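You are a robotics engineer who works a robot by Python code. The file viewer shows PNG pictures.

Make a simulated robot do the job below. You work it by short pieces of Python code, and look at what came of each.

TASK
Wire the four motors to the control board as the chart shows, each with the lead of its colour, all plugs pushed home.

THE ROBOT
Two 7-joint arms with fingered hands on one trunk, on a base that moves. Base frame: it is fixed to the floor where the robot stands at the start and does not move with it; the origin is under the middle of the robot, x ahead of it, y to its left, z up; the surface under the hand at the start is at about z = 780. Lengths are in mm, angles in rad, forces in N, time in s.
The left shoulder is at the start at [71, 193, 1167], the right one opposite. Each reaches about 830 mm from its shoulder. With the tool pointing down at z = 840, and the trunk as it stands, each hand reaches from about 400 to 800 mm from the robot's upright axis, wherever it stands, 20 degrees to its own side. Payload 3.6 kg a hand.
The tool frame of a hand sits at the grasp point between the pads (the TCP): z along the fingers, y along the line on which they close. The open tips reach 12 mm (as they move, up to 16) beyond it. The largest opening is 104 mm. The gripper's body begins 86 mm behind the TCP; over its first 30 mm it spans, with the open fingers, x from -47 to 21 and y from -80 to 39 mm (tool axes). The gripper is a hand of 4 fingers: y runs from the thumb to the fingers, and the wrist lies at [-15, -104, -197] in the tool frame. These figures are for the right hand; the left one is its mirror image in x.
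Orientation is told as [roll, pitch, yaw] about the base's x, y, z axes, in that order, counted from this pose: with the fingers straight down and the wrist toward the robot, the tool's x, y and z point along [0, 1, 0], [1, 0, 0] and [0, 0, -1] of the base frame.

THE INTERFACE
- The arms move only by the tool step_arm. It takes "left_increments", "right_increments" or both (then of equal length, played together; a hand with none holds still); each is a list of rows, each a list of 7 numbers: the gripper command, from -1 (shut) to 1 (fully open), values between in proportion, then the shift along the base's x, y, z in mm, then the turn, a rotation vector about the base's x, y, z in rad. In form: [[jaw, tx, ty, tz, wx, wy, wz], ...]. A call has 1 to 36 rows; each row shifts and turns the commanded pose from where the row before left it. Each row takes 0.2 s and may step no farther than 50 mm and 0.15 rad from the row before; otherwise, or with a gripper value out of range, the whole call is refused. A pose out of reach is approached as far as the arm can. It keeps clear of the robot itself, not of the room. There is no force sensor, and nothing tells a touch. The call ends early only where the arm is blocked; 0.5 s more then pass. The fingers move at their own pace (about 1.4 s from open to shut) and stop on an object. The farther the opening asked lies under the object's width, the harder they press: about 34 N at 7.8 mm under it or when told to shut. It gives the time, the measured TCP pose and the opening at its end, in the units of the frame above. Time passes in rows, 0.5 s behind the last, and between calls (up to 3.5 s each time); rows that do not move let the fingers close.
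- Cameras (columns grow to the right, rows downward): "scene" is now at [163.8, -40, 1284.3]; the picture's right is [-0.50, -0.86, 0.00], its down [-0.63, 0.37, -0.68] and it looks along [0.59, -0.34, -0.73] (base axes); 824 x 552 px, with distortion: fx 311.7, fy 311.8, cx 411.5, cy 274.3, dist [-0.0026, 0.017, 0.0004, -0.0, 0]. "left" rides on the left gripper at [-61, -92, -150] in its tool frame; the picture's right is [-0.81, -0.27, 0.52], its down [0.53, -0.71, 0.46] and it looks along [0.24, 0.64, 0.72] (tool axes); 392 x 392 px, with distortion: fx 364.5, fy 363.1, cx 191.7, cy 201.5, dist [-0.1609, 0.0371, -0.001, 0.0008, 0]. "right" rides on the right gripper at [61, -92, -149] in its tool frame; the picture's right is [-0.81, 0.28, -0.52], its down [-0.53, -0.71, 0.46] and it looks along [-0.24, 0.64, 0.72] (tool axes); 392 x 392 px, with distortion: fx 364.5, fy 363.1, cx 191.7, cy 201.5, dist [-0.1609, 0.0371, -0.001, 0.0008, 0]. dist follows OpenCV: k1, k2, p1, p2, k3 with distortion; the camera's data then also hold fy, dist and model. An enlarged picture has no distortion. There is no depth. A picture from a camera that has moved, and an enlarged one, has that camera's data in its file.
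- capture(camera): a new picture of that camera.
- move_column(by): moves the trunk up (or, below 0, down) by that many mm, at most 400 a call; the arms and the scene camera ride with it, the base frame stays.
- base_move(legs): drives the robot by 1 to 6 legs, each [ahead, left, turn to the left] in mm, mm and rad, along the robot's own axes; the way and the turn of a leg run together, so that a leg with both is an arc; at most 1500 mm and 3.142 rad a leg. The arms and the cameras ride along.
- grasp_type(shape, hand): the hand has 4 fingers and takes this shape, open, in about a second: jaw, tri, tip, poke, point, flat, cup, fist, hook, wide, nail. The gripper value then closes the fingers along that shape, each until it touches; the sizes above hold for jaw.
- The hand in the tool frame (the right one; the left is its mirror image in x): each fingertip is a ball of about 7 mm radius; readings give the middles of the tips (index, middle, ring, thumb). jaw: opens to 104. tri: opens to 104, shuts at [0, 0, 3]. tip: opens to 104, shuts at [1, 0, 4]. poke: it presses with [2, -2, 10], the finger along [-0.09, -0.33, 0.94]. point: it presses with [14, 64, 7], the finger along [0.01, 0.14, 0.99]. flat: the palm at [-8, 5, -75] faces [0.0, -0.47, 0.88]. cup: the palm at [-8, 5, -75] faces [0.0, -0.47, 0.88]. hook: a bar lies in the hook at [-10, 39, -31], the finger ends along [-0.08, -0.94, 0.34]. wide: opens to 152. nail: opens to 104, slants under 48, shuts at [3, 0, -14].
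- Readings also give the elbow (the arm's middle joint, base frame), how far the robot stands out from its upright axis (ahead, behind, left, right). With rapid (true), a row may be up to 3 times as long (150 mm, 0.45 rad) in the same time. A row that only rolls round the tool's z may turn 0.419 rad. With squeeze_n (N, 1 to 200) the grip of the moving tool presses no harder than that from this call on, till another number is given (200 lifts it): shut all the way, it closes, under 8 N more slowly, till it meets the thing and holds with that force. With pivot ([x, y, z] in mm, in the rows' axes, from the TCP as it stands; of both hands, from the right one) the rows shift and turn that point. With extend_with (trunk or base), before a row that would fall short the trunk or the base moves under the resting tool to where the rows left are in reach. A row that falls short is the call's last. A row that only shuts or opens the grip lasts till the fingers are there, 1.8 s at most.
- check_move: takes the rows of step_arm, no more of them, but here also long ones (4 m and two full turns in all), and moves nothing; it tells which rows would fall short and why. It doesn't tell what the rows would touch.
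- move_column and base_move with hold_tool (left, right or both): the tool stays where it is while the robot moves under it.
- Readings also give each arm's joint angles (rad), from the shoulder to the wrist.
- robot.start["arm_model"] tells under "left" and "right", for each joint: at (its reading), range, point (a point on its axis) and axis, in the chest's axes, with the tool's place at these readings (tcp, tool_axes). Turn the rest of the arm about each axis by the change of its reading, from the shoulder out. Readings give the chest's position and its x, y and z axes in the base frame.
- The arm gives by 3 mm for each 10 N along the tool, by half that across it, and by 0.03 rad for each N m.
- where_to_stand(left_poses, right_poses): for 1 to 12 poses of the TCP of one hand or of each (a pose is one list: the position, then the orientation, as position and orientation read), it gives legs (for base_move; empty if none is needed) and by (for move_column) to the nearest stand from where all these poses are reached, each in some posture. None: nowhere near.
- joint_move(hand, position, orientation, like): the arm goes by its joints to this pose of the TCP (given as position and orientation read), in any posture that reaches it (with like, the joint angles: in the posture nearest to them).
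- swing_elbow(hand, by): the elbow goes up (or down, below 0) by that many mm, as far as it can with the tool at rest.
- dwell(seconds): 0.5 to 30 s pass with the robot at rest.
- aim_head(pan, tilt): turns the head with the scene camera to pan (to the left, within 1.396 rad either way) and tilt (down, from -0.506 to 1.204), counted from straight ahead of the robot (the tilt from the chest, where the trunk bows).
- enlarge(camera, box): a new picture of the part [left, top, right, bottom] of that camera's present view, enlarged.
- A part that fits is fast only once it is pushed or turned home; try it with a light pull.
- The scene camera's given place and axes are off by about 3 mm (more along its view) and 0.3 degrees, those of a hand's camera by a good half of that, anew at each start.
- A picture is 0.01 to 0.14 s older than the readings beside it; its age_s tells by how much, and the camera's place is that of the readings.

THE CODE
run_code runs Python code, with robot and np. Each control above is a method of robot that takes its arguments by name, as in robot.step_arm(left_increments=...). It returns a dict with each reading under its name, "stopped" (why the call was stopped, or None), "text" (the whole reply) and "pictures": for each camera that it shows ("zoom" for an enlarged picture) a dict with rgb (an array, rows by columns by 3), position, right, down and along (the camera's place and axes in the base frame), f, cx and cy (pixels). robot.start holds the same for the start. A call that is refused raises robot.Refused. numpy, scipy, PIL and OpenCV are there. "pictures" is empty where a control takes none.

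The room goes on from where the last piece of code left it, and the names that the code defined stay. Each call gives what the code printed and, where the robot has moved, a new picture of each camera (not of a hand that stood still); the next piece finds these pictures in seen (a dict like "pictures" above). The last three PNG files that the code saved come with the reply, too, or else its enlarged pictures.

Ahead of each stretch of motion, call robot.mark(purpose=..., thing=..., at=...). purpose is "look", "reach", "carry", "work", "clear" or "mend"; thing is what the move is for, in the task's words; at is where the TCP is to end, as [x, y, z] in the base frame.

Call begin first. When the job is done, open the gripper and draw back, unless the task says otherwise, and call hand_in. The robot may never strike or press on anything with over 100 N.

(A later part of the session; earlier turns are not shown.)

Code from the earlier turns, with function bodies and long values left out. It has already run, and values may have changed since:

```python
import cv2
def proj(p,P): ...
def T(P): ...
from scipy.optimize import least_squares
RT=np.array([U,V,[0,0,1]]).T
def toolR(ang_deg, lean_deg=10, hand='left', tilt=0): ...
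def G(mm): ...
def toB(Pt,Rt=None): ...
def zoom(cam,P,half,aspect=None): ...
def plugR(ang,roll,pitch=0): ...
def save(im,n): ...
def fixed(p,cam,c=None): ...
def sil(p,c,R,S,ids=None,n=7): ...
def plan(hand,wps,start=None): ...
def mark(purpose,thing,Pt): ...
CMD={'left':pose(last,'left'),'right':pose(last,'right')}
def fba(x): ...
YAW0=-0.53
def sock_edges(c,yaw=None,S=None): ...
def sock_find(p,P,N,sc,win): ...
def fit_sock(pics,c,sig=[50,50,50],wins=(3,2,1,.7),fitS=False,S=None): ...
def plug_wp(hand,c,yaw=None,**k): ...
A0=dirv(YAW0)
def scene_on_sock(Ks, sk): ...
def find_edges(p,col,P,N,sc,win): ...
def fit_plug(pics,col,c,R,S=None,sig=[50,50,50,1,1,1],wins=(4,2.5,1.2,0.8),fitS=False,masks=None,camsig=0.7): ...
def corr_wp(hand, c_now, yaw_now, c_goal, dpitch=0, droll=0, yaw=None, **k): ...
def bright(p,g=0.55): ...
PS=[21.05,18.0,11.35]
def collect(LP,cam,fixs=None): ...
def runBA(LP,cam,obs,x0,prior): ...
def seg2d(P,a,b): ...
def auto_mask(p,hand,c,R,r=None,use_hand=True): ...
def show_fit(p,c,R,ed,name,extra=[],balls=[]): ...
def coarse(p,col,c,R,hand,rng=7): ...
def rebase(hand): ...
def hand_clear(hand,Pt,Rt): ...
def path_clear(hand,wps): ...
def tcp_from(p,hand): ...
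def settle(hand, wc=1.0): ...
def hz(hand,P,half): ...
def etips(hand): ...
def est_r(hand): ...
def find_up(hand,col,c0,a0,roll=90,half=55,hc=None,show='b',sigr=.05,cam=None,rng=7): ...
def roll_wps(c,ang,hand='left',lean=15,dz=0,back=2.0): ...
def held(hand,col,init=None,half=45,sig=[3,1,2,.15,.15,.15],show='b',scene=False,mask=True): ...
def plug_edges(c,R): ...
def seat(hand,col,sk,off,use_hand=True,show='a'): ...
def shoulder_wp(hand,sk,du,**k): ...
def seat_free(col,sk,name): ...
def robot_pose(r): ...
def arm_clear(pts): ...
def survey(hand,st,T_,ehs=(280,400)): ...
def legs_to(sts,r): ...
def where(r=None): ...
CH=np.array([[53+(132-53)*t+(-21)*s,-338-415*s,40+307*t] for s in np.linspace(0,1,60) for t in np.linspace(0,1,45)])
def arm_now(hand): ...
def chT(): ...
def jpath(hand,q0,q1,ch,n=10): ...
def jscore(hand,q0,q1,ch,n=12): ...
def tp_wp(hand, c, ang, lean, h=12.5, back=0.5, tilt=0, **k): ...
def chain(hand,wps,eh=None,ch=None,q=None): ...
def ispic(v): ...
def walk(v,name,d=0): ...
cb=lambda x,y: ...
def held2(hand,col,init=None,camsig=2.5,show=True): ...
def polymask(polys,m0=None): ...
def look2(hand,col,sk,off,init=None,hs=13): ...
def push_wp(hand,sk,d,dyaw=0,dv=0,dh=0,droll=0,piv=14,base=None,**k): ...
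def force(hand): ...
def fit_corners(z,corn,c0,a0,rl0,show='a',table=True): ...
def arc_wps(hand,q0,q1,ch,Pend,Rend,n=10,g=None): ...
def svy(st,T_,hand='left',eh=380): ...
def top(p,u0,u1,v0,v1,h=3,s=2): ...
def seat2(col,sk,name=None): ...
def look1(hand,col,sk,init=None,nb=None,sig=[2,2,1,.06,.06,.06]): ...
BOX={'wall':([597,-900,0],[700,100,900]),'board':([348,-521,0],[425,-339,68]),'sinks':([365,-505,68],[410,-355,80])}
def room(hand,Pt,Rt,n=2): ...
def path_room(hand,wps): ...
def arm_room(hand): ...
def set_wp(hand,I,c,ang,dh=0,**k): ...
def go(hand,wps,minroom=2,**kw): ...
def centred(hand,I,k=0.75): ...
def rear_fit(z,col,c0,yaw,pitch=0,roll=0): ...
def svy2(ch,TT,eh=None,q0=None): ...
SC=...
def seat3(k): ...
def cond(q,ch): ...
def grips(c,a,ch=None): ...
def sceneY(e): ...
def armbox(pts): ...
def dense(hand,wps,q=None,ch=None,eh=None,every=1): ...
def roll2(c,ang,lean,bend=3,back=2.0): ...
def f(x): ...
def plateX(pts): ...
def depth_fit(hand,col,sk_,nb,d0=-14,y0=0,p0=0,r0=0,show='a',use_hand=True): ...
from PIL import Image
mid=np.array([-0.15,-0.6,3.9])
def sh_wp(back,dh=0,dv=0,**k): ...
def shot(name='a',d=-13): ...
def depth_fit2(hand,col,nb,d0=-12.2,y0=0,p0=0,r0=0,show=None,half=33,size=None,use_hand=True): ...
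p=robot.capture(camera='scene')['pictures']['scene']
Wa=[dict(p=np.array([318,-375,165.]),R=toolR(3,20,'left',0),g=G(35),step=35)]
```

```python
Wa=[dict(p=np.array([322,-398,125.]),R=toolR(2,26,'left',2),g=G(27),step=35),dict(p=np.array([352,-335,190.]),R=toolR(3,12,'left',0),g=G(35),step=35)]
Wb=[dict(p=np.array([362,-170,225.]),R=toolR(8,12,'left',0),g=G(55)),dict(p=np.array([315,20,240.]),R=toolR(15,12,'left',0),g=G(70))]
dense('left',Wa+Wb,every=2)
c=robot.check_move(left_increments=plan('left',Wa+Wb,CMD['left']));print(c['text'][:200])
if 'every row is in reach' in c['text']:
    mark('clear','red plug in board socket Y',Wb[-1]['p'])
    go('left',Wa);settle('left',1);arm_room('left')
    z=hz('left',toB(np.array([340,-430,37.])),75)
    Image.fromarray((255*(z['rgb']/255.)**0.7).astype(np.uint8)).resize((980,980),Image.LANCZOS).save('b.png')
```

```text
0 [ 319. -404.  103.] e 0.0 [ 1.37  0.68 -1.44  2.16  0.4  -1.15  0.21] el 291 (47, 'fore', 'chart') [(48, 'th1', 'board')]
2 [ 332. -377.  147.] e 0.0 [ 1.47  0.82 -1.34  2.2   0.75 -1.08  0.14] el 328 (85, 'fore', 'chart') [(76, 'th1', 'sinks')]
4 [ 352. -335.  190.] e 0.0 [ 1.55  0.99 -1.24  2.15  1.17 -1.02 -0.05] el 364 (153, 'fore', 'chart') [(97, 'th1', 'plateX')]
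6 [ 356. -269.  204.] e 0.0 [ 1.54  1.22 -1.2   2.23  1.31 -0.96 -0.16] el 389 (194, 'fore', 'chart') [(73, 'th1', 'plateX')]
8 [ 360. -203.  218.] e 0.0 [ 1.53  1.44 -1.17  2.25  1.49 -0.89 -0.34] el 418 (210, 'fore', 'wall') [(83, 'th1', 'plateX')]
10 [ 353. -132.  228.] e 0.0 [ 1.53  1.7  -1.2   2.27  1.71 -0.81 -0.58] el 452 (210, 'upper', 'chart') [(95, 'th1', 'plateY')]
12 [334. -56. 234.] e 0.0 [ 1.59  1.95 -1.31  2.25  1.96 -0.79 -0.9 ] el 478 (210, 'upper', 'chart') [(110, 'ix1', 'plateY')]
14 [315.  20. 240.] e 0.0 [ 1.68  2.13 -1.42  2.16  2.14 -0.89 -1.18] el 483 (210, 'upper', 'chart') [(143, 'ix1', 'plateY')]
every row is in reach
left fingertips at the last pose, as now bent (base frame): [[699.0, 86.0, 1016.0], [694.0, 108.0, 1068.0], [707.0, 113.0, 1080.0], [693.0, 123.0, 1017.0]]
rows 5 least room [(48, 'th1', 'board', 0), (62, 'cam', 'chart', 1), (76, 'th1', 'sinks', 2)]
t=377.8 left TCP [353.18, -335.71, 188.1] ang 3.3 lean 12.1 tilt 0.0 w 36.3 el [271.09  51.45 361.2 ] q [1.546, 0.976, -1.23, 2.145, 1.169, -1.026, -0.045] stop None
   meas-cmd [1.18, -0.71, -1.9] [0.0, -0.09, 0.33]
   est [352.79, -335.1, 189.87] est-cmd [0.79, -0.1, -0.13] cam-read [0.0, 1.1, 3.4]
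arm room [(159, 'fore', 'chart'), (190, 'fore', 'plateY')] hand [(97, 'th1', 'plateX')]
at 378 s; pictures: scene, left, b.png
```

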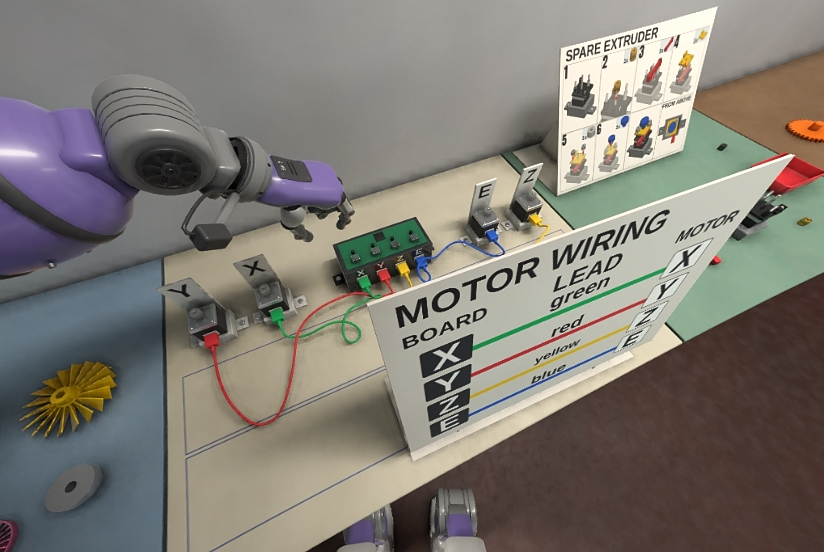

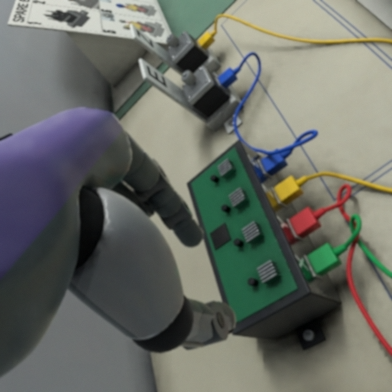

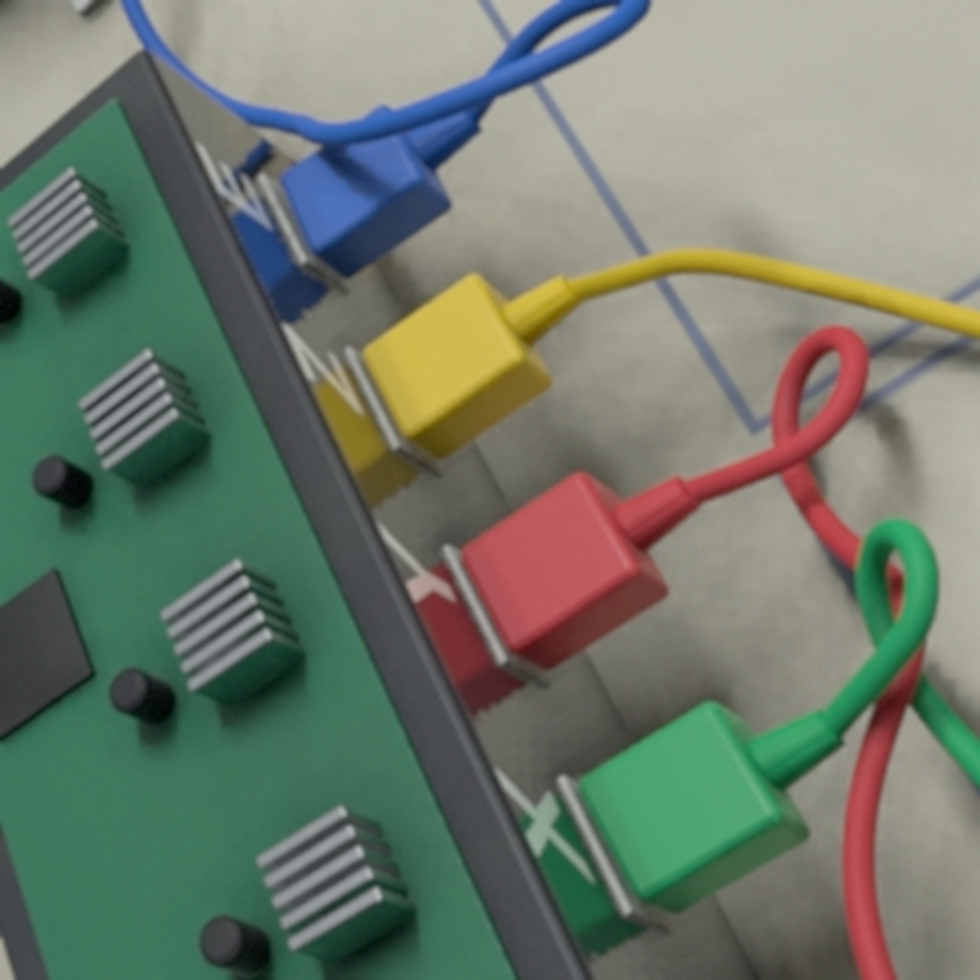

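```python
ims=[]
for col,nb in [('green',[348.9,-371.2,37.2]),('red',[348.8,-411.3,37.2]),('yellow',[348.6,-451.6,37.2]),('blue',[348.5,-491.8,37.2]),('blue',[346.6,-656.5,37.2]),('yellow',[345.6,-766.3,37.2])]:
    try: depth_fit2('left',col,np.array(nb),show=None,half=33)
    except Exception as e: print(col,e)
    z=hz('left',toB(np.array(nb)-A0*8),22)
    ims.append(cv2.resize((255*(z['rgb']/255.)**0.7).astype(np.uint8),(600,600),interpolation=cv2.INTER_CUBIC))
save(np.vstack([np.hstack(ims[:3]),np.hstack(ims[3:])]),'a')
SC['bY']=('red',[346.3,-410.9])
ims=[]
for k in ['mY','gX','bX','bY','bZ','bE','mE','mZ']:
    try: ims.append(cv2.resize(seat3(k),(420,420),interpolation=cv2.INTER_CUBIC))
    except Exception as e: print(k,e);ims.append(np.zeros((420,420,3),np.uint8))
save(np.vstack([np.hstack(ims[:4]),np.hstack(ims[4:])]),'b')
```

```text
sock [ 348.8  -372.54   37.2 ] S [21.  14.4] n 14 rms 0.067 sd [0.04 0.09 0.  ]
    green depth -10.86±0.08 yaw 2.8 pitch -10.5 roll 3.1 size +0.33 play [ 0.07 -0.03] 36
sock [ 348.43 -412.75   37.2 ] S [21.  14.4] n 13 rms 0.065 sd [0.04 0.12 0.  ]
    red depth -11.72±0.16 yaw -1.4 pitch -0.6 roll -2.7 size +0.29 play [ 0.2  -0.12] 30
sock [ 348.04 -452.76   37.2 ] S [21.  14.4] n 13 rms 0.072 sd [0.04 0.17 0.  ]
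    yellow depth -11.69±0.12 yaw -0.2 pitch -3.7 roll -2.2 size +0.33 play [ 0.22 -0.15] 32
sock [ 351.2  -504.54   37.2 ] S [21.  14.4] n 11 rms 0.066 sd [0.04 0.19 0.  ]
    blue depth -14.41±0.64 yaw -1.8 pitch -9.8 roll 1.3 size +0.24 play [ 0.01 -0.01] 7
sock [ 346.36 -646.18   37.2 ] S [21.  14.4] n 16 rms 0.106 sd [0.05 0.26 0.  ]
    blue depth -12.68±0.13 yaw 10.4 pitch 4.7 roll -2.6 size +0.15 play [-0.04  0.05] 15
sock [ 345.42 -756.13   37.2 ] S [21.  14.4] n 18 rms 0.110 sd [0.05 0.33 0.  ]
    yellow depth -14.41±0.17 yaw 1.8 pitch 13.6 roll 1.0 size +0.15 play [-0.03  0.05] 23
sock [348.52 -97.41  37.2 ] S [21.  14.4] n 20 rms 0.109 sd [0.04 0.05 0.  ]
mY T=[336.25 -97.05  36.95] yaw -0.7 pitch -1.4 roll 0.9 S [21.21 18.59 11.65] front-sock [-1.66  0.23  0.02] 38 0.026
sock [ 347.75 -206.87   37.2 ] S [21.  14.4] n 22 rms 0.074 sd [0.04 0.03 0.  ]
gX T=[ 336.14 -207.11   36.95] yaw -0.3 pitch -0.8 roll -0.5 S [21.16 18.5  11.67] front-sock [-1.03 -0.3  -0.11] 36 0.043
sock [ 346.63 -371.22   37.2 ] S [21.  14.4] n 24 rms 0.059 sd [0.04 0.03 0.  ]
bX T=[ 334.73 -371.61   36.95] yaw 0.1 pitch 0.4 roll -1.9 S [20.78 18.53 12.28] front-sock [-1.51 -0.37 -0.32] 37 0.113
sock [ 346.31 -411.11   37.2 ] S [21.  14.4] n 20 rms 0.102 sd [0.04 0.04 0.  ]
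bY T=[ 334.77 -411.13   36.95] yaw 0.1 pitch 0.0 roll 0.5 S [20.82 18.53 12.36] front-sock [-1.13 -0.01 -0.25] 33 0.056
sock [ 346.01 -450.98   37.2 ] S [21.  14.4] n 21 rms 0.109 sd [0.04 0.04 0.  ]
bZ T=[ 334.   -450.91   36.95] yaw 0.1 pitch -1.7 roll 0.6 S [20.82 18.56 12.39] front-sock [-1.6   0.1   0.06] 34 0.051
sock [ 345.76 -490.83   37.2 ] S [21.  14.4] n 18 rms 0.080 sd [0.04 0.05 0.  ]
bE T=[ 333.3  -489.92   36.95] yaw -2.6 pitch -1.8 roll 1.7 S [21.04 18.47 11.92] front-sock [-1.96  0.43  0.08] 32 0.066
sock [ 344.53 -655.     37.2 ] S [21.  14.4] n 19 rms 0.096 sd [0.04 0.07 0.  ]
mE T=[ 332.3  -653.66   36.95] yaw -3.5 pitch -1.0 roll 2.6 S [21.15 18.29 11.58] front-sock [-1.67  0.69 -0.06] 34 0.032
sock [ 343.72 -764.61   37.2 ] S [21.  14.4] n 19 rms 0.077 sd [0.04 0.08 0.  ]
mZ T=[ 331.62 -764.22   36.95] yaw 1.0 pitch -0.1 roll -1.1 S [21.34 18.28 11.56] front-sock [-1.43  0.57 -0.24] 35 0.041
at 378 s; pictures: a.png, b.png
```

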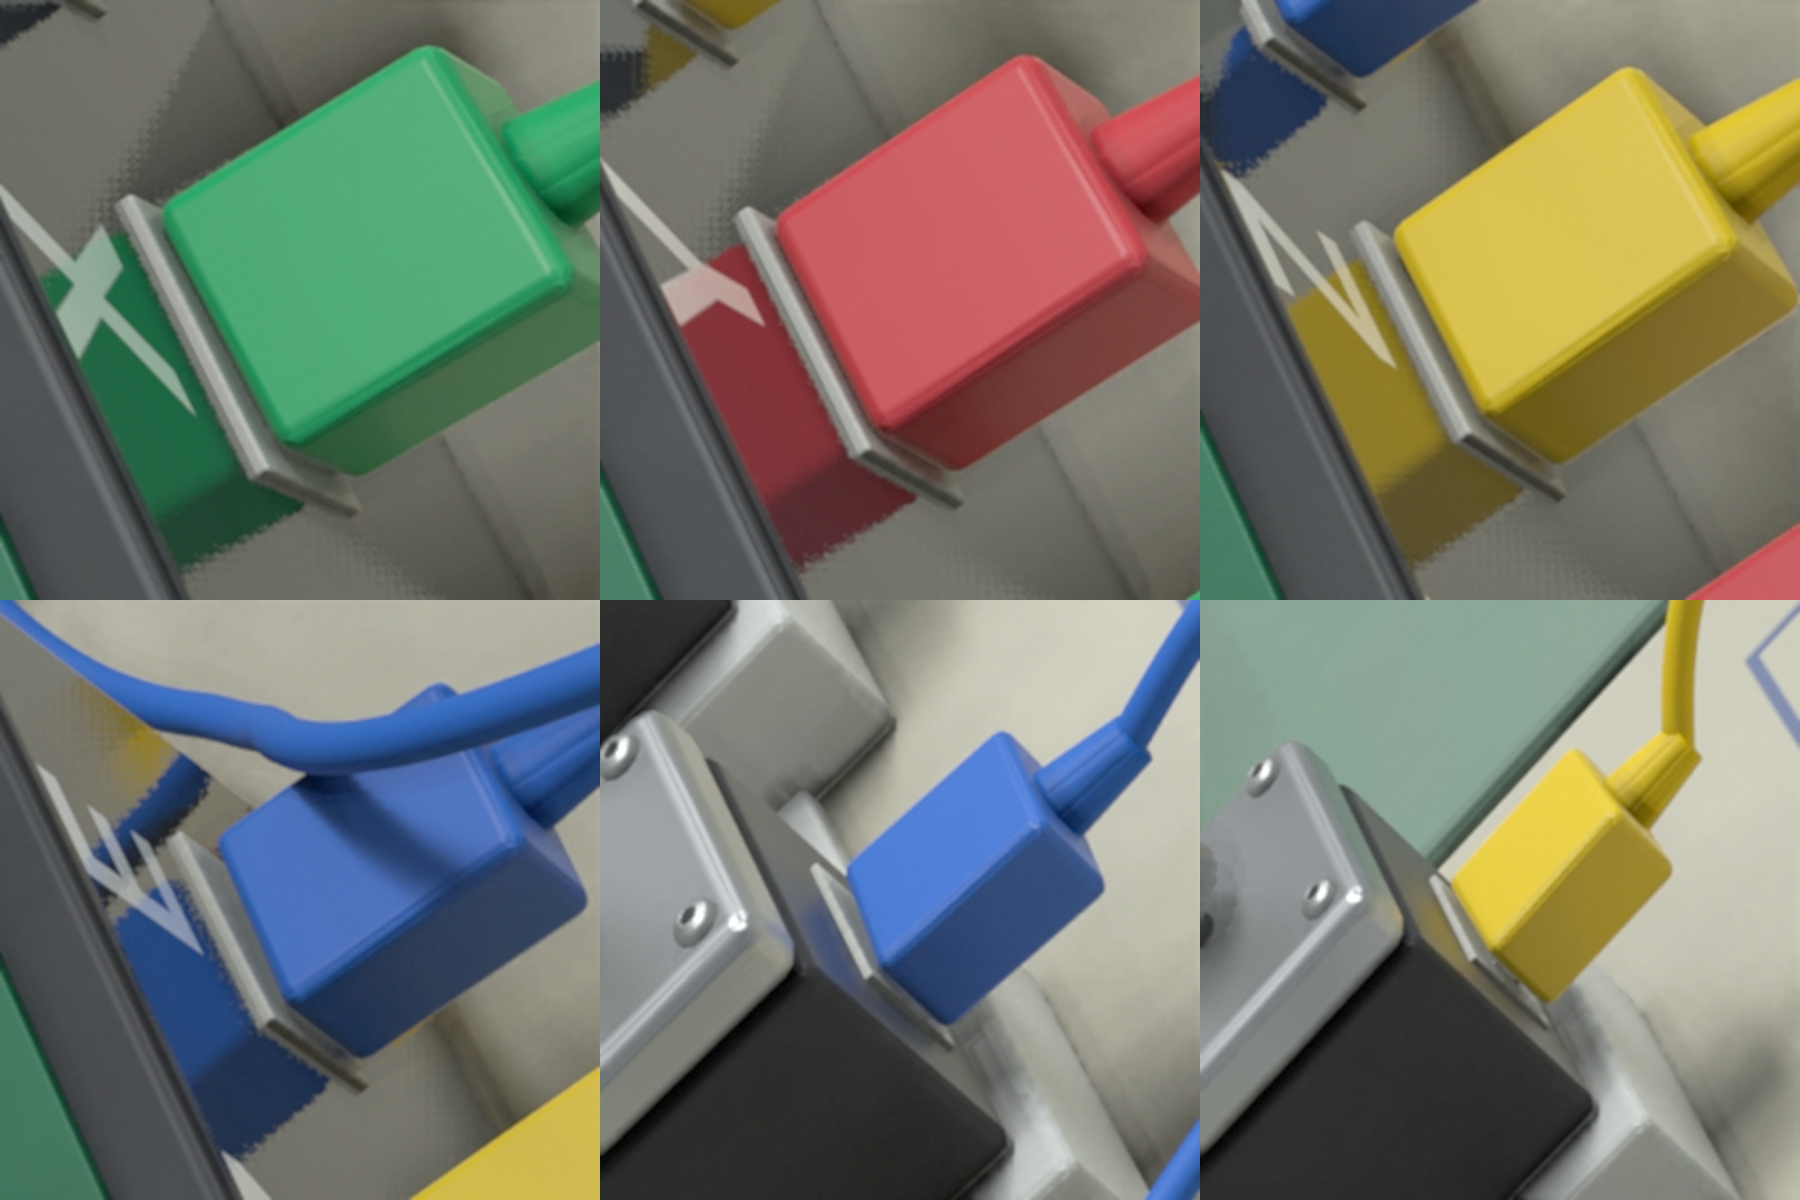

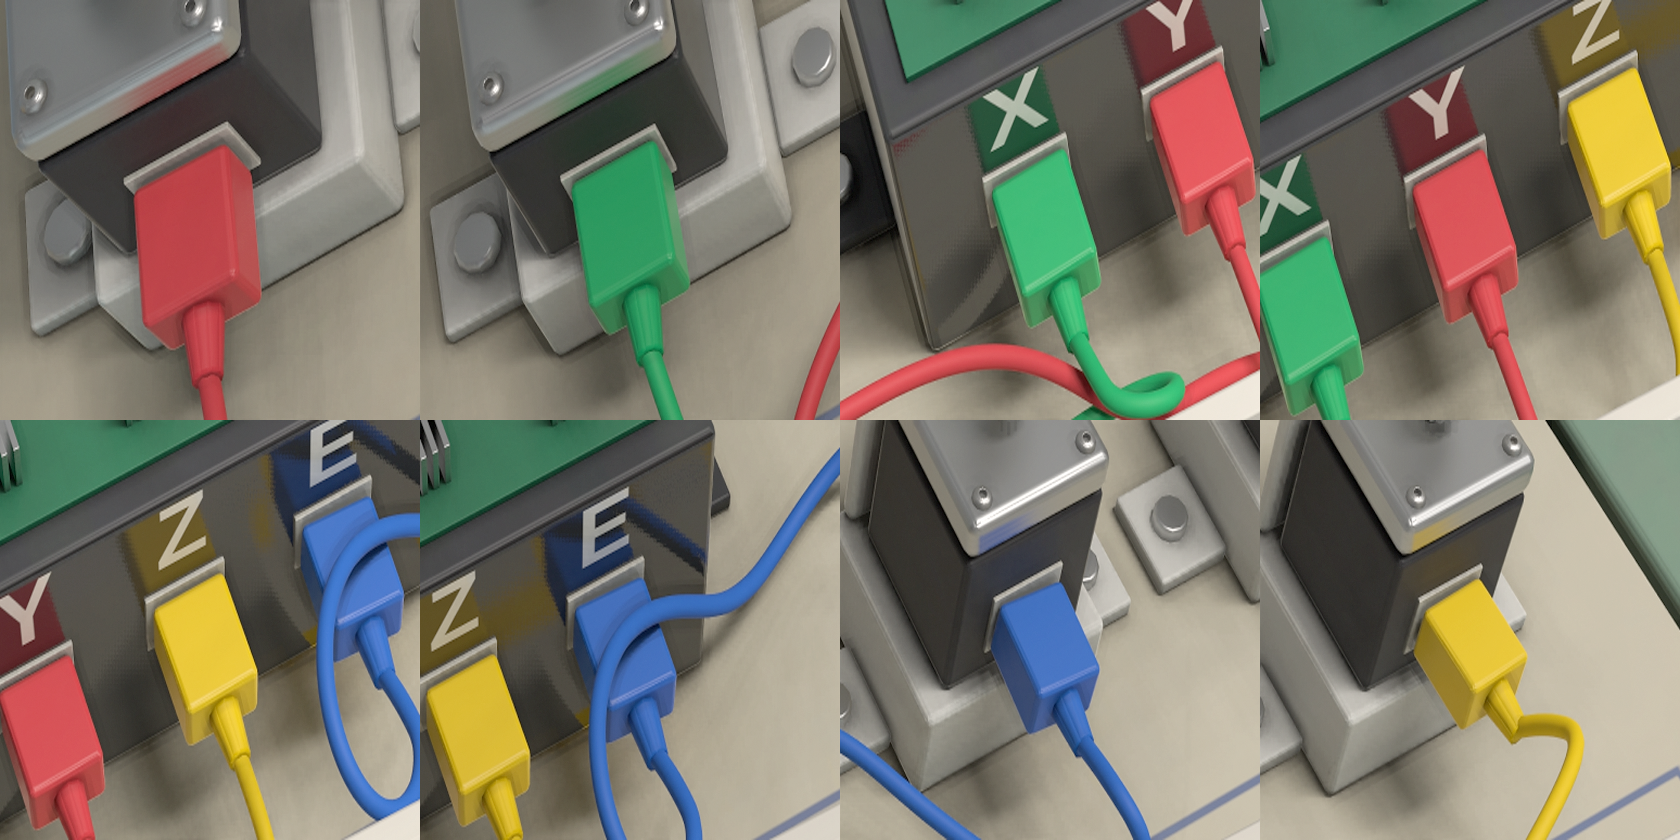

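```python
def rect(z,c,hh=42.6,du=(-30,8),dv=(-14,14),k=20):
    us=np.arange(du[0],du[1],1/k);vs=np.arange(dv[1],dv[0],-1/k)
    U,V=np.meshgrid(us,vs);Lv=np.array([-A0[1],A0[0],0])
    Pt=np.array([c[0],c[1],hh])+U[...,None]*A0+V[...,None]*Lv
    Pb=toB(np.zeros(3))+Pt.reshape(-1,3)@RT.T
    px=proj(z,Pb).reshape(U.shape+(2,)).astype(np.float32)
    return cv2.remap(z['rgb'],px[...,0],px[...,1],cv2.INTER_CUBIC),us,vs
LST=[('bX',[348.9,-371.2]),('bY',[348.8,-411.3]),('bZ',[348.6,-451.6]),('bE',[348.5,-491.8]),('mE',[346.6,-656.5]),('mZ',[345.6,-766.3])]
RR={}
ims=[]
for nm,c in LST:
    z=hz('left',toB(np.array(c+[40.])-A0*10),30);im,us,vs=rect(z,c);RR[nm]=im
    im=(255*(im/255.)**0.75).astype(np.uint8).copy();cv2.putText(im,nm,(10,30),0,1,(255,255,255),2);ims.append(im)
save(np.vstack([np.hstack(ims[:2]),np.hstack(ims[2:4]),np.hstack(ims[4:])]),'a')
```

```text
at 378 s; pictures: a.png
```

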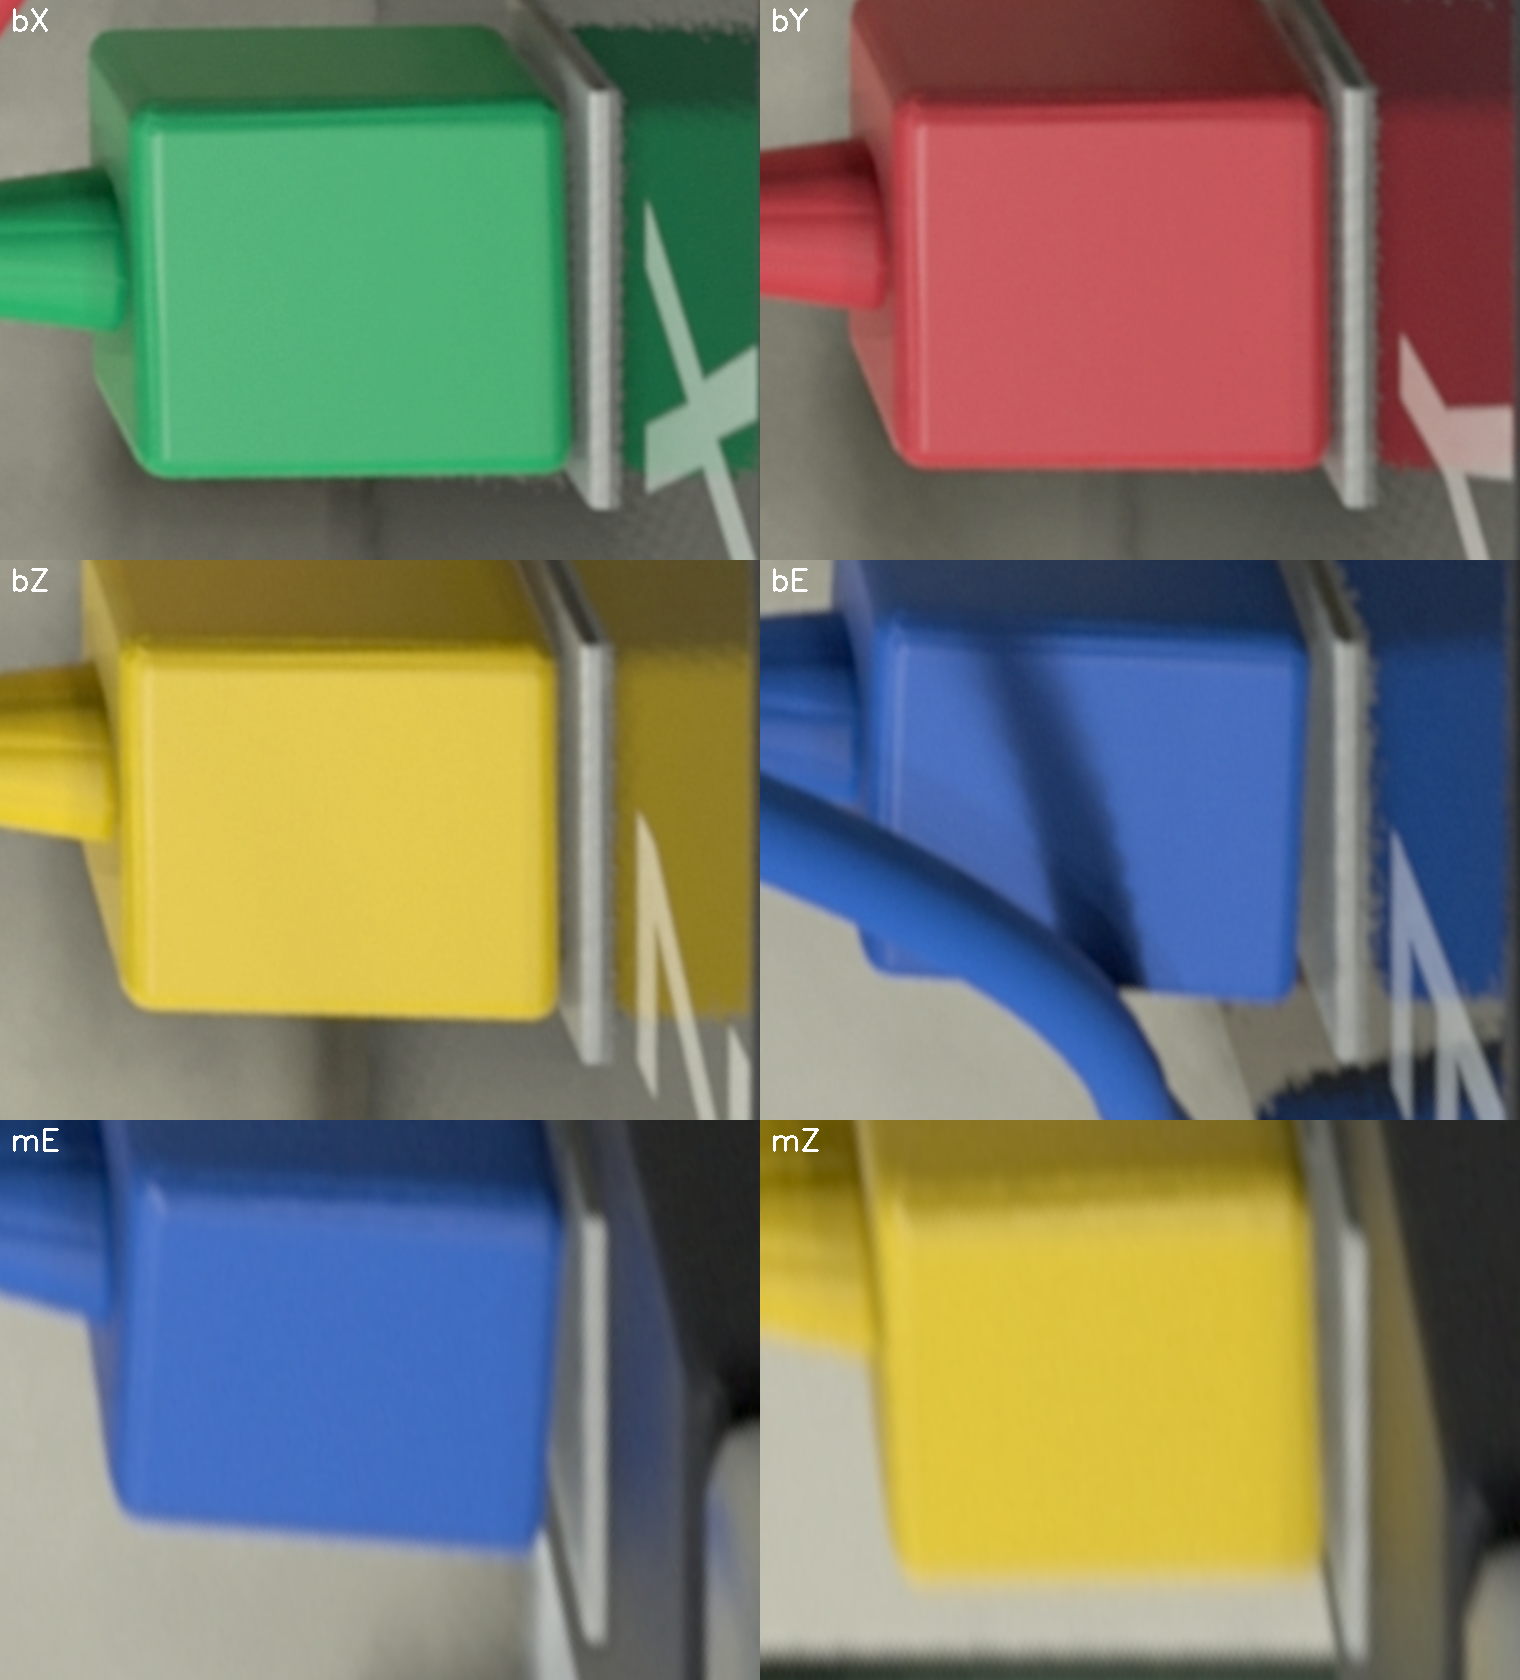

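```python
ims=[]
for nm in ['mY','gX','bX','bY','bZ','bE','mE','mZ']:
    c=list(SC[nm][1]);z=fixed(zoom('scene',toB(np.array(c+[40.])-A0*10),13),'scene');im,us,vs=rect(z,c,du=(-26,6),dv=(-13,13),k=20)
    im=(255*(im/255.)**0.9).astype(np.uint8).copy();cv2.putText(im,nm,(10,30),0,1,(255,255,255),2);ims.append(im)
save(np.vstack([np.hstack(ims[i:i+2]) for i in (0,2,4,6)]),'a')
cE=toB(np.array([320,-500,42.]))
zh=hz('left',cE,45);zs=fixed(zoom('scene',cE,34),'scene')
print(zh['rgb'].shape,zs['rgb'].shape)
save(cv2.resize(bright(zh,.7),None,fx=2.5,fy=2.5,interpolation=cv2.INTER_CUBIC),'b')
save(cv2.resize(bright(zs,.8),None,fx=2,fy=2,interpolation=cv2.INTER_CUBIC),'c')
```

```text
(392, 392, 3) (549, 824, 3)
at 378 s; pictures: b.png, c.png
```

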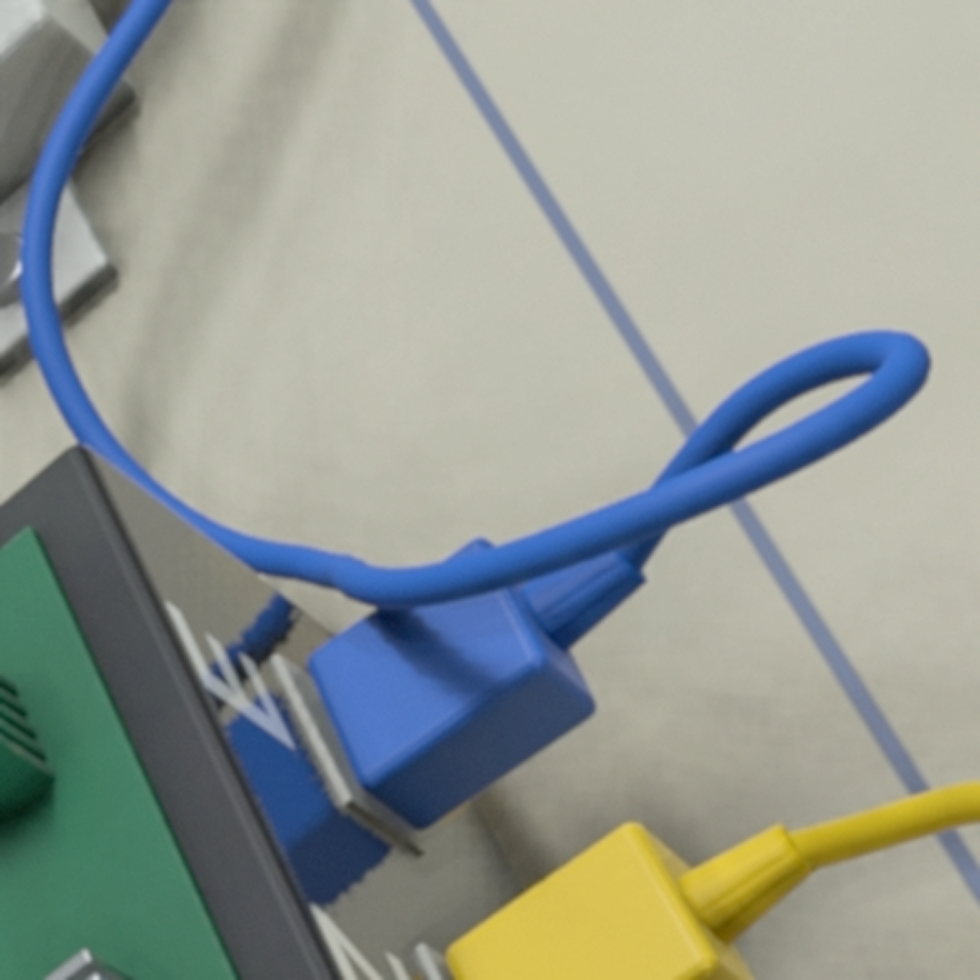

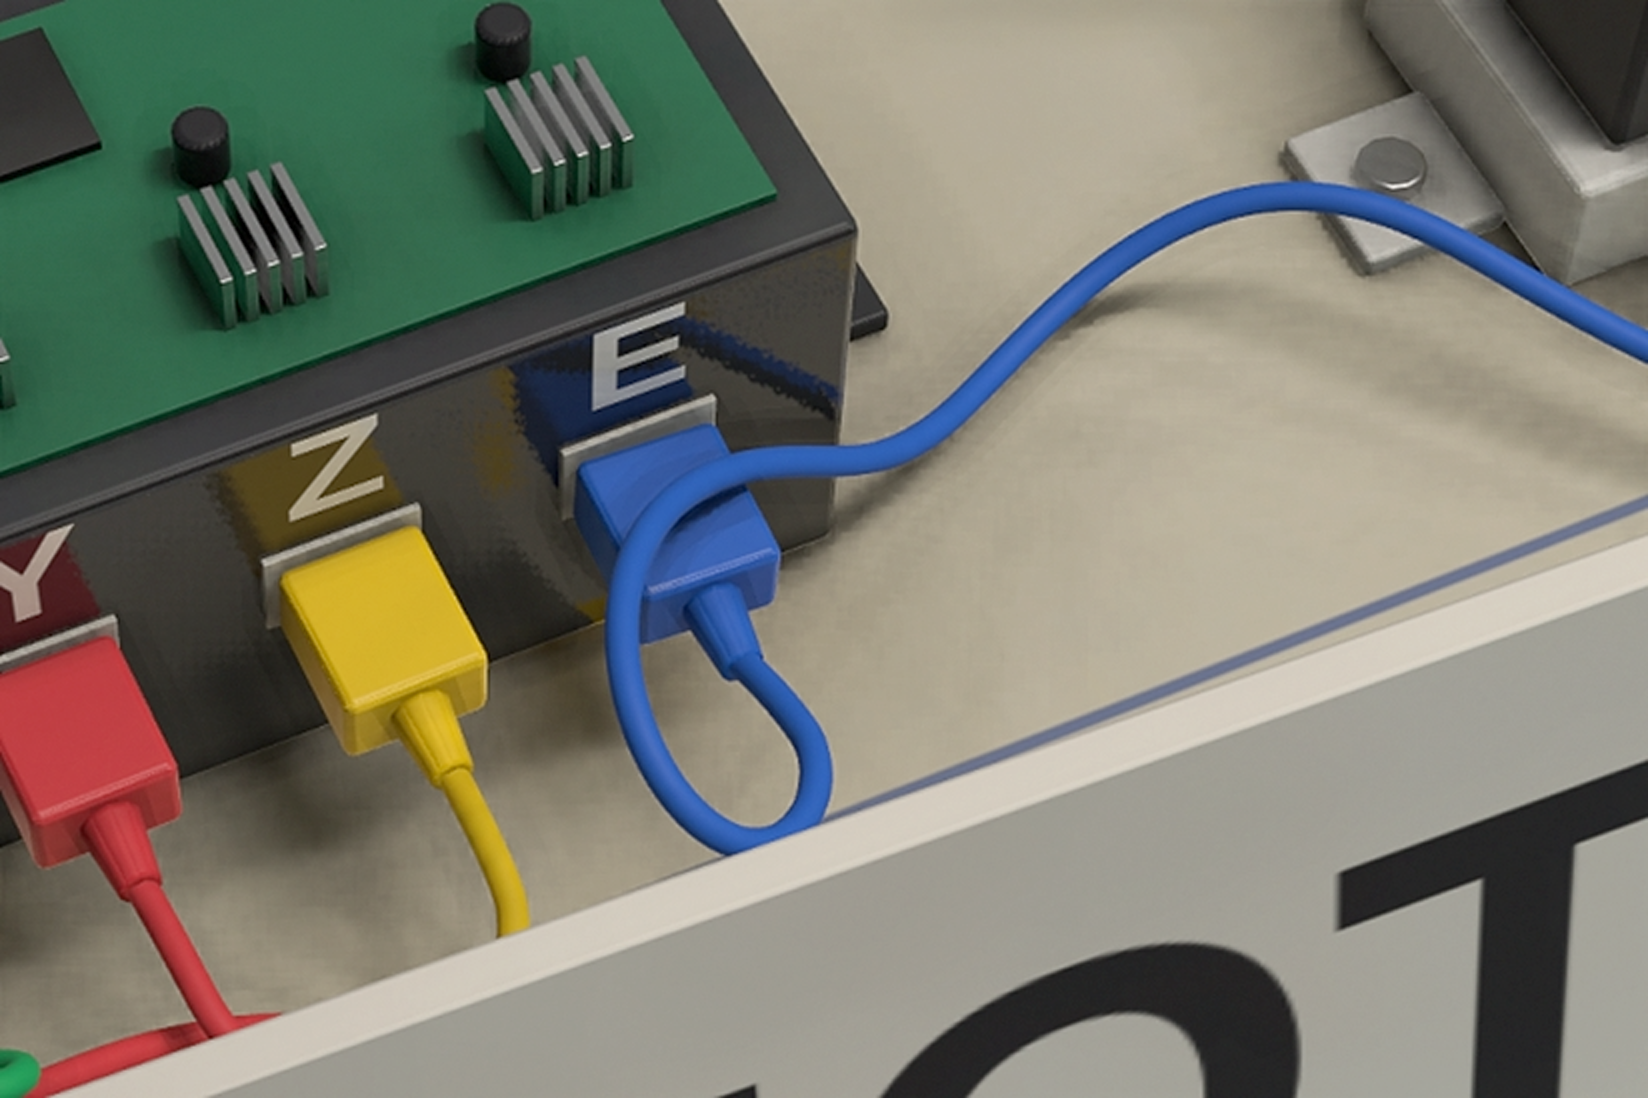

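```python
save(cv2.resize(np.vstack([np.hstack(ims[i:i+3]) for i in (0,3)]+[np.hstack(ims[6:8]+[ims[5]*0])]),None,fx=.8,fy=.8,interpolation=cv2.INTER_AREA),'a')
from scipy.interpolate import splprep,splev
def curve(pts,k,n=400):
    pts=(np.array(pts,float)+.5)/k-.5;t,_=splprep(pts.T,s=0);return np.array(splev(np.linspace(0,1,n),t)).T
ch_=curve([(625,565),(660,510),(700,458),(750,408),(810,368),(870,350),(908,362),(890,392),(830,428),(740,472),(640,515),(540,552),(470,575),(390,586),(320,568),(250,550),(170,500),(90,430),(45,340),(37,250),(60,155),(110,60)],2.5)
cs_=curve([(748,668),(785,705),(812,750),(815,800),(790,835),(750,845),(700,820),(655,760),(628,690),(623,620),(635,555),(670,500),(730,470),(800,461),(880,455),(940,425),(1020,348),(1100,275),(1200,212),(1300,196),(1400,220),(1520,275)],2)
def rays(z,px):
    d=(px[:,0:1]-z['cx'])/z['f']*z['right']+(px[:,1:2]-z['cy'])/z.get('fy',z['f'])*z['down']+z['along'];return d/np.linalg.norm(d,axis=1)[:,None]
dh_,ds_=rays(zh,ch_),rays(zs,cs_);oh,os_=zh['position'],zs['position']+RT@np.array([2.4,-0.7,0])
n_=np.cross(dh_[:,None],ds_[None]);n_/=np.linalg.norm(n_,axis=2)[...,None];D=np.abs(n_@(os_-oh))
# monotone matching
C=np.full(D.shape,np.inf);C[0,0]=D[0,0]
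for i in range(len(D)):
    for j in range(D.shape[1]):
        if i or j: C[i,j]=D[i,j]+min(C[i-1,j]+.1 if i else np.inf,C[i,j-1]+.1 if j else np.inf,C[i-1,j-1] if i and j else np.inf)
i,j=len(D)-1,int(np.argmin(C[-1]));M=[]
while i or j:
    M.append((i,j));o=[(C[i-1,j-1] if i and j else np.inf,i-1,j-1),(C[i-1,j]+.1 if i else np.inf,i-1,j),(C[i,j-1]+.1 if j else np.inf,i,j-1)];_,i,j=min(o)
CB=[]
for i,j in M[::-1]:
    t=np.linalg.lstsq(np.c_[dh_[i],-ds_[j]],os_-oh,rcond=None)[0];CB.append(np.r_[T((oh+t[0]*dh_[i]+os_+t[1]*ds_[j])/2),D[i,j]])
CB=np.array(CB);print(np.round(CB[::14],1))
```

```text
[[ 314.9 -490.8   34.7    0.1]
 [ 309.5 -491.1   37.3    0. ]
 [ 304.  -491.    39.5    0. ]
 [ 298.5 -490.2   41.7    0.1]
 [ 293.  -488.3   43.9    0.1]
 [ 287.7 -484.7   46.8    0. ]
 [ 283.2 -477.2   51.5    0.2]
 [ 284.6 -472.2   53.3    0.2]
 [ 288.3 -468.2   58.5    0. ]
 [ 292.5 -466.7   62.     0. ]
 [ 297.1 -466.4   63.9    0.2]
 [ 301.7 -467.4   64.5    0.2]
 [ 306.5 -469.    64.8    0. ]
 [ 311.5 -471.5   64.1    0.2]
 [ 316.9 -474.9   62.9    0. ]
 [ 322.6 -479.5   60.4    0.1]
 [ 329.  -487.    55.9    0. ]
 [ 333.8 -496.4   49.2    0. ]
 [ 337.5 -506.2   40.8    0.2]
 [ 341.  -516.3   30.8    0.1]
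 [ 344.9 -526.7   21.8    0.1]
 [ 350.  -536.8   16.2    0.2]
 [ 354.7 -545.6   13.4    0.2]
 [ 357.6 -552.7   15.1    0.2]
 [ 360.1 -560.    16.2    0.2]
 [ 362.1 -567.4   17.8    0. ]
 [ 362.4 -574.1   20.9    0.1]
 [ 360.6 -579.6   25.     0. ]
 [ 357.  -583.3   29.6    0. ]
 [ 356.4 -591.9   26.2    0.4]
 [ 352.5 -597.5   26.2    0. ]
 [ 346.6 -600.    28.7    0.1]
 [ 340.8 -604.6   28.2    0. ]]
at 378 s; pictures: a.png
```

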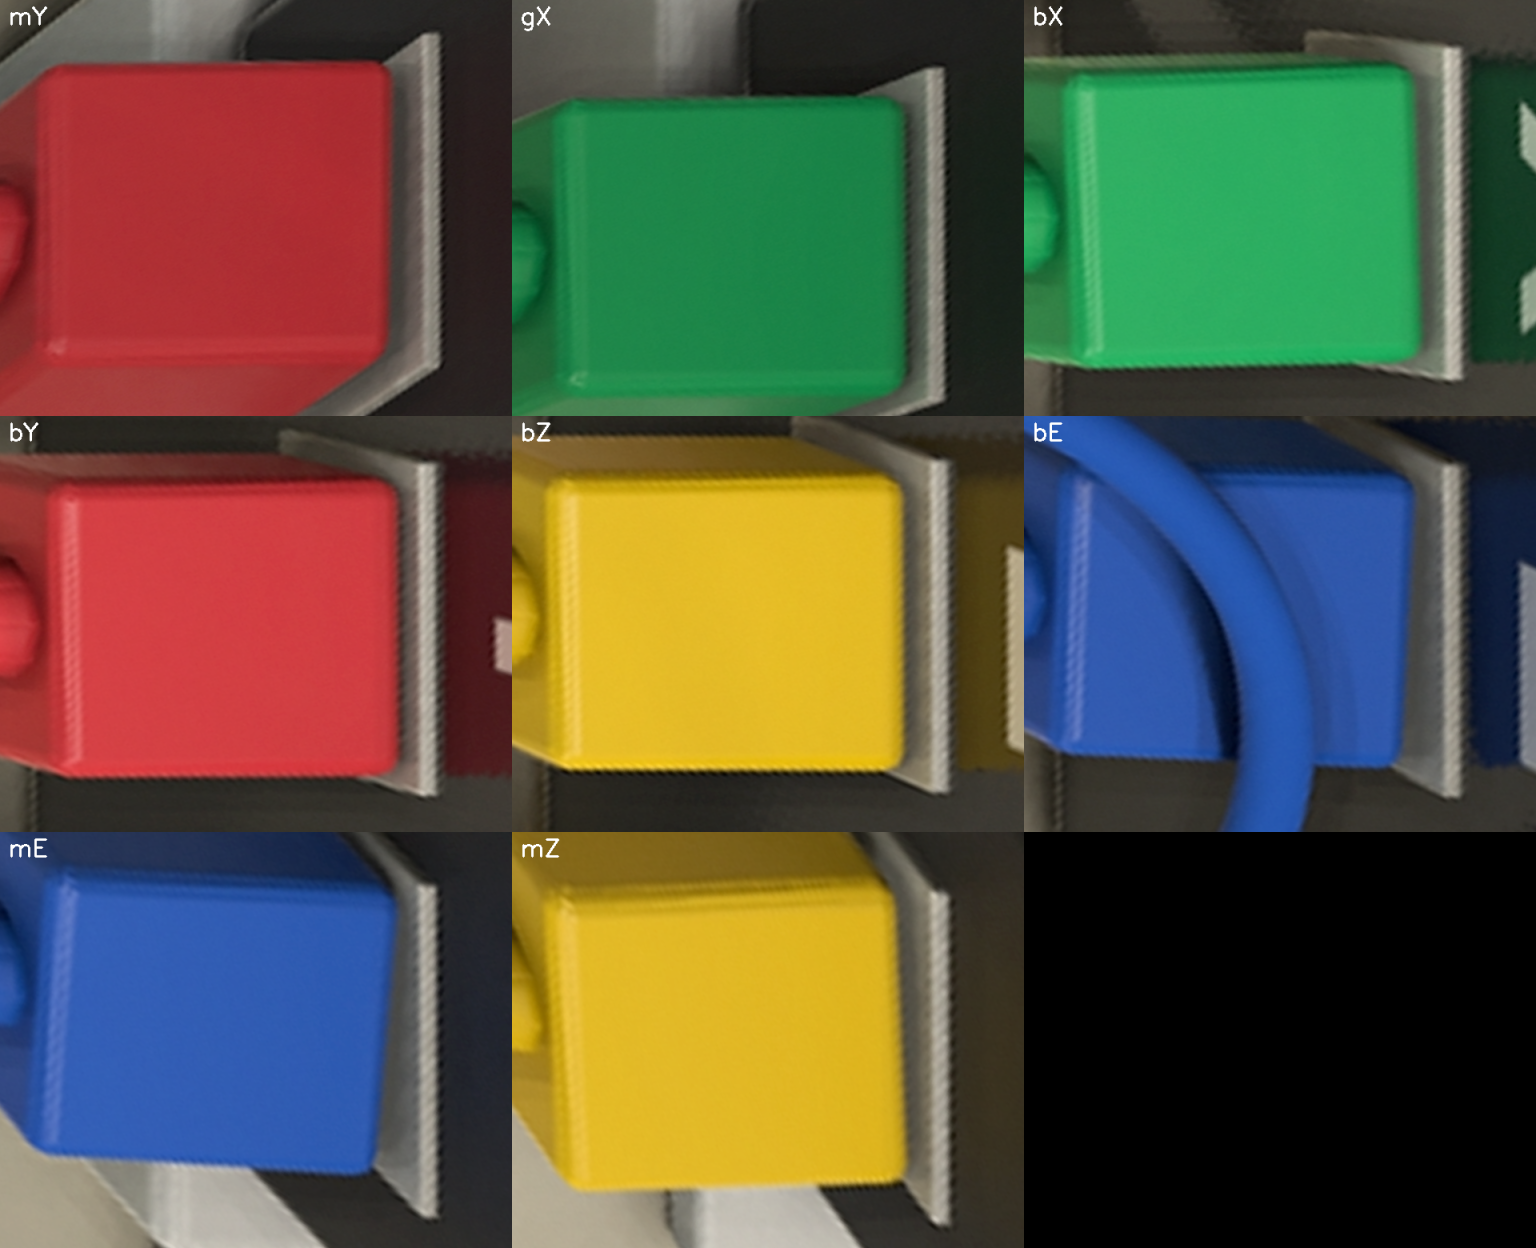

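```python
skE2=np.array([347.6,-491.6,36.95])
def shE(back,dh=0,dv=0,R=None,**k):
    R=RsE if R is None else R
    return dict(p=skE2-A0*back+np.array([0,dv,dh])-R@mid,R=R,**k)
print(np.round(CH.min(0)),np.round(CH.max(0)))
for lean in (32,26,20):
    RsE=toolR(-1,lean,'left',0.5);print('lean',lean)
    W=[dict(p=np.array([318,-455,125.]),R=toolR(0,lean-5,'left',0),g=G(18)),shE(44,dh=42,dv=-1.5,g=G(12)),shE(43,dh=20,dv=-1.5),shE(35,dh=0.3),shE(20)]
    q=dense('left',W);print('cond',cond(q,chT()))
    c=robot.check_move(left_increments=plan('left',W,CMD['left']));print(c['text'][:100])
```

```text
[  32. -753.   40.] [ 132. -338.  347.]
lean 32
0 [ 344. -365.  174.] e 0.0 [ 1.51  0.88 -1.26  2.16  0.99 -1.04  0.04] el 345 (120, 'fore', 'chart') [(98, 'th1', 'sinks')]
1 [ 335. -395.  157.] e 0.0 [ 1.48  0.78 -1.3   2.15  0.81 -1.07  0.11] el 327 (90, 'fore', 'chart') [(80, 'cam', 'chart')]
2 [ 327. -425.  141.] e 0.0 [ 1.45  0.67 -1.34  2.11  0.66 -1.11  0.15] el 309 (66, 'fore', 'chart') [(66, 'cam', 'chart')]
3 [ 318. -455.  125.] e 0.0 [ 1.42  0.56 -1.39  2.06  0.51 -1.13  0.18] el 291 (51, 'fore', 'chart') [(58, 'cam', 'chart')]
4 [ 310. -474.  104.] e 0.0 [ 1.38  0.49 -1.43  2.    0.39 -1.13  0.2 ] el 276 (43, 'fore', 'chart') [(51, 'wrist', 'chart')]
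5 [ 302. -493.   82.] e 0.0 [ 1.34  0.41 -1.47  1.94  0.29 -1.13  0.22] el 261 (36, 'fore', 'chart') [(44, 'wrist', 'chart')]
6 [ 303. -493.   60.] e 0.0 [ 1.31  0.41 -1.49  1.89  0.24 -1.08  0.22] el 252 (42, 'fore', 'chart') [(40, 'th1', 'board')]
7 [ 311. -492.   41.] e 0.0 [ 1.28  0.41 -1.5   1.83  0.22 -1.01  0.22] el 247 (55, 'fore', 'chart') [(32, 'th1', 'board')]
8 [ 326. -492.   40.] e 0.0 [ 1.3   0.42 -1.49  1.79  0.25 -0.97  0.2 ] el 252 (69, 'fore', 'chart') [(17, 'th1', 'board')]
cond 0.3999025231327489
every row is in reach
left fingertips at the last pose, as now bent (base frame): [[663.0, -432.0, 8
lean 26
0 [ 344. -365.  174.] e 0.0 [ 1.52  0.88 -1.26  2.14  1.03 -1.04  0.03] el 346 (125, 'fore', 'chart') [(98, 'th1', 'sinks')]
1 [ 335. -395.  157.] e 0.0 [ 1.49  0.78 -1.3   2.12  0.89 -1.06  0.08] el 330 (99, 'fore', 'chart') [(84, 'th1', 'sinks')]
2 [ 327. -425.  141.] e 0.0 [ 1.47  0.68 -1.33  2.07  0.77 -1.08  0.13] el 314 (80, 'fore', 'chart') [(73, 'th1', 'sinks')]
3 [ 318. -455.  125.] e 0.0 [ 1.44  0.57 -1.37  2.02  0.66 -1.09  0.16] el 299 (68, 'fore', 'chart') [(65, 'th1', 'sinks')]
4 [ 310. -474.  104.] e 0.0 [ 1.4   0.5  -1.41  1.97  0.54 -1.09  0.18] el 284 (60, 'fore', 'chart') [(52, 'th1', 'board')]
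5 [ 302. -493.   83.] e 0.0 [ 1.37  0.42 -1.44  1.91  0.43 -1.08  0.2 ] el 269 (52, 'fore', 'chart') [(46, 'th1', 'board')]
6 [ 303. -493.   61.] e 0.0 [ 1.33  0.42 -1.46  1.86  0.39 -1.03  0.2 ] el 260 (58, 'fore', 'chart') [(39, 'th1', 'board')]
7 [ 311. -492.   41.] e 0.0 [ 1.31  0.42 -1.47  1.8   0.38 -0.97  0.19] el 255 (71, 'fore', 'chart') [(31, 'c2', 'board')]
8 [ 326. -492.   41.] e 0.0 [ 1.33  0.42 -1.47  1.76  0.41 -0.93  0.16] el 259 (84, 'fore', 'chart') [(16, 'th1', 'board')]
cond 0.3719552959386113
every row is in reach
left fingertips at the last pose, as now bent (base frame): [[663.0, -432.0, 8
lean 20
0 [ 344. -365.  174.] e 0.0 [ 1.52  0.88 -1.26  2.12  1.07 -1.03  0.01] el 347 (130, 'fore', 'chart') [(98, 'th1', 'sinks')]
1 [ 335. -395.  157.] e 0.0 [ 1.5   0.78 -1.29  2.08  0.97 -1.04  0.06] el 333 (109, 'fore', 'chart') [(84, 'th1', 'sinks')]
2 [ 327. -425.  141.] e 0.0 [ 1.48  0.68 -1.32  2.03  0.89 -1.05  0.09] el 319 (95, 'fore', 'chart') [(73, 'th1', 'sinks')]
3 [ 318. -455.  125.] e 0.0 [ 1.46  0.58 -1.35  1.96  0.81 -1.05  0.11] el 305 (86, 'fore', 'chart') [(65, 'th1', 'sinks')]
4 [ 310. -474.  104.] e 0.0 [ 1.43  0.51 -1.39  1.92  0.7  -1.05  0.14] el 291 (78, 'fore', 'chart') [(52, 'th1', 'board')]
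5 [ 302. -493.   83.] e 0.0 [ 1.39  0.44 -1.42  1.87  0.59 -1.04  0.16] el 276 (70, 'fore', 'chart') [(45, 'th1', 'board')]
6 [ 303. -493.   61.] e 0.0 [ 1.36  0.43 -1.44  1.82  0.55 -0.99  0.16] el 267 (76, 'fore', 'chart') [(37, 'th1', 'board')]
7 [ 311. -492.   41.] e 0.0 [ 1.34  0.43 -1.45  1.76  0.54 -0.93  0.14] el 262 (87, 'fore', 'chart') [(26, 'c2', 'board')]
8 [ 326. -492.   41.] e 0.0 [ 1.36  0.43 -1.45  1.72  0.58 -0.9   0.1 ] el 266 (91, 'fore', 'plateX') [(14, 'th1', 'board')]
cond 0.34279320505900035
every row is in reach
left fingertips at the last pose, as now bent (base frame): [[663.0, -432.0, 8
at 378 s; pictures: scene
```

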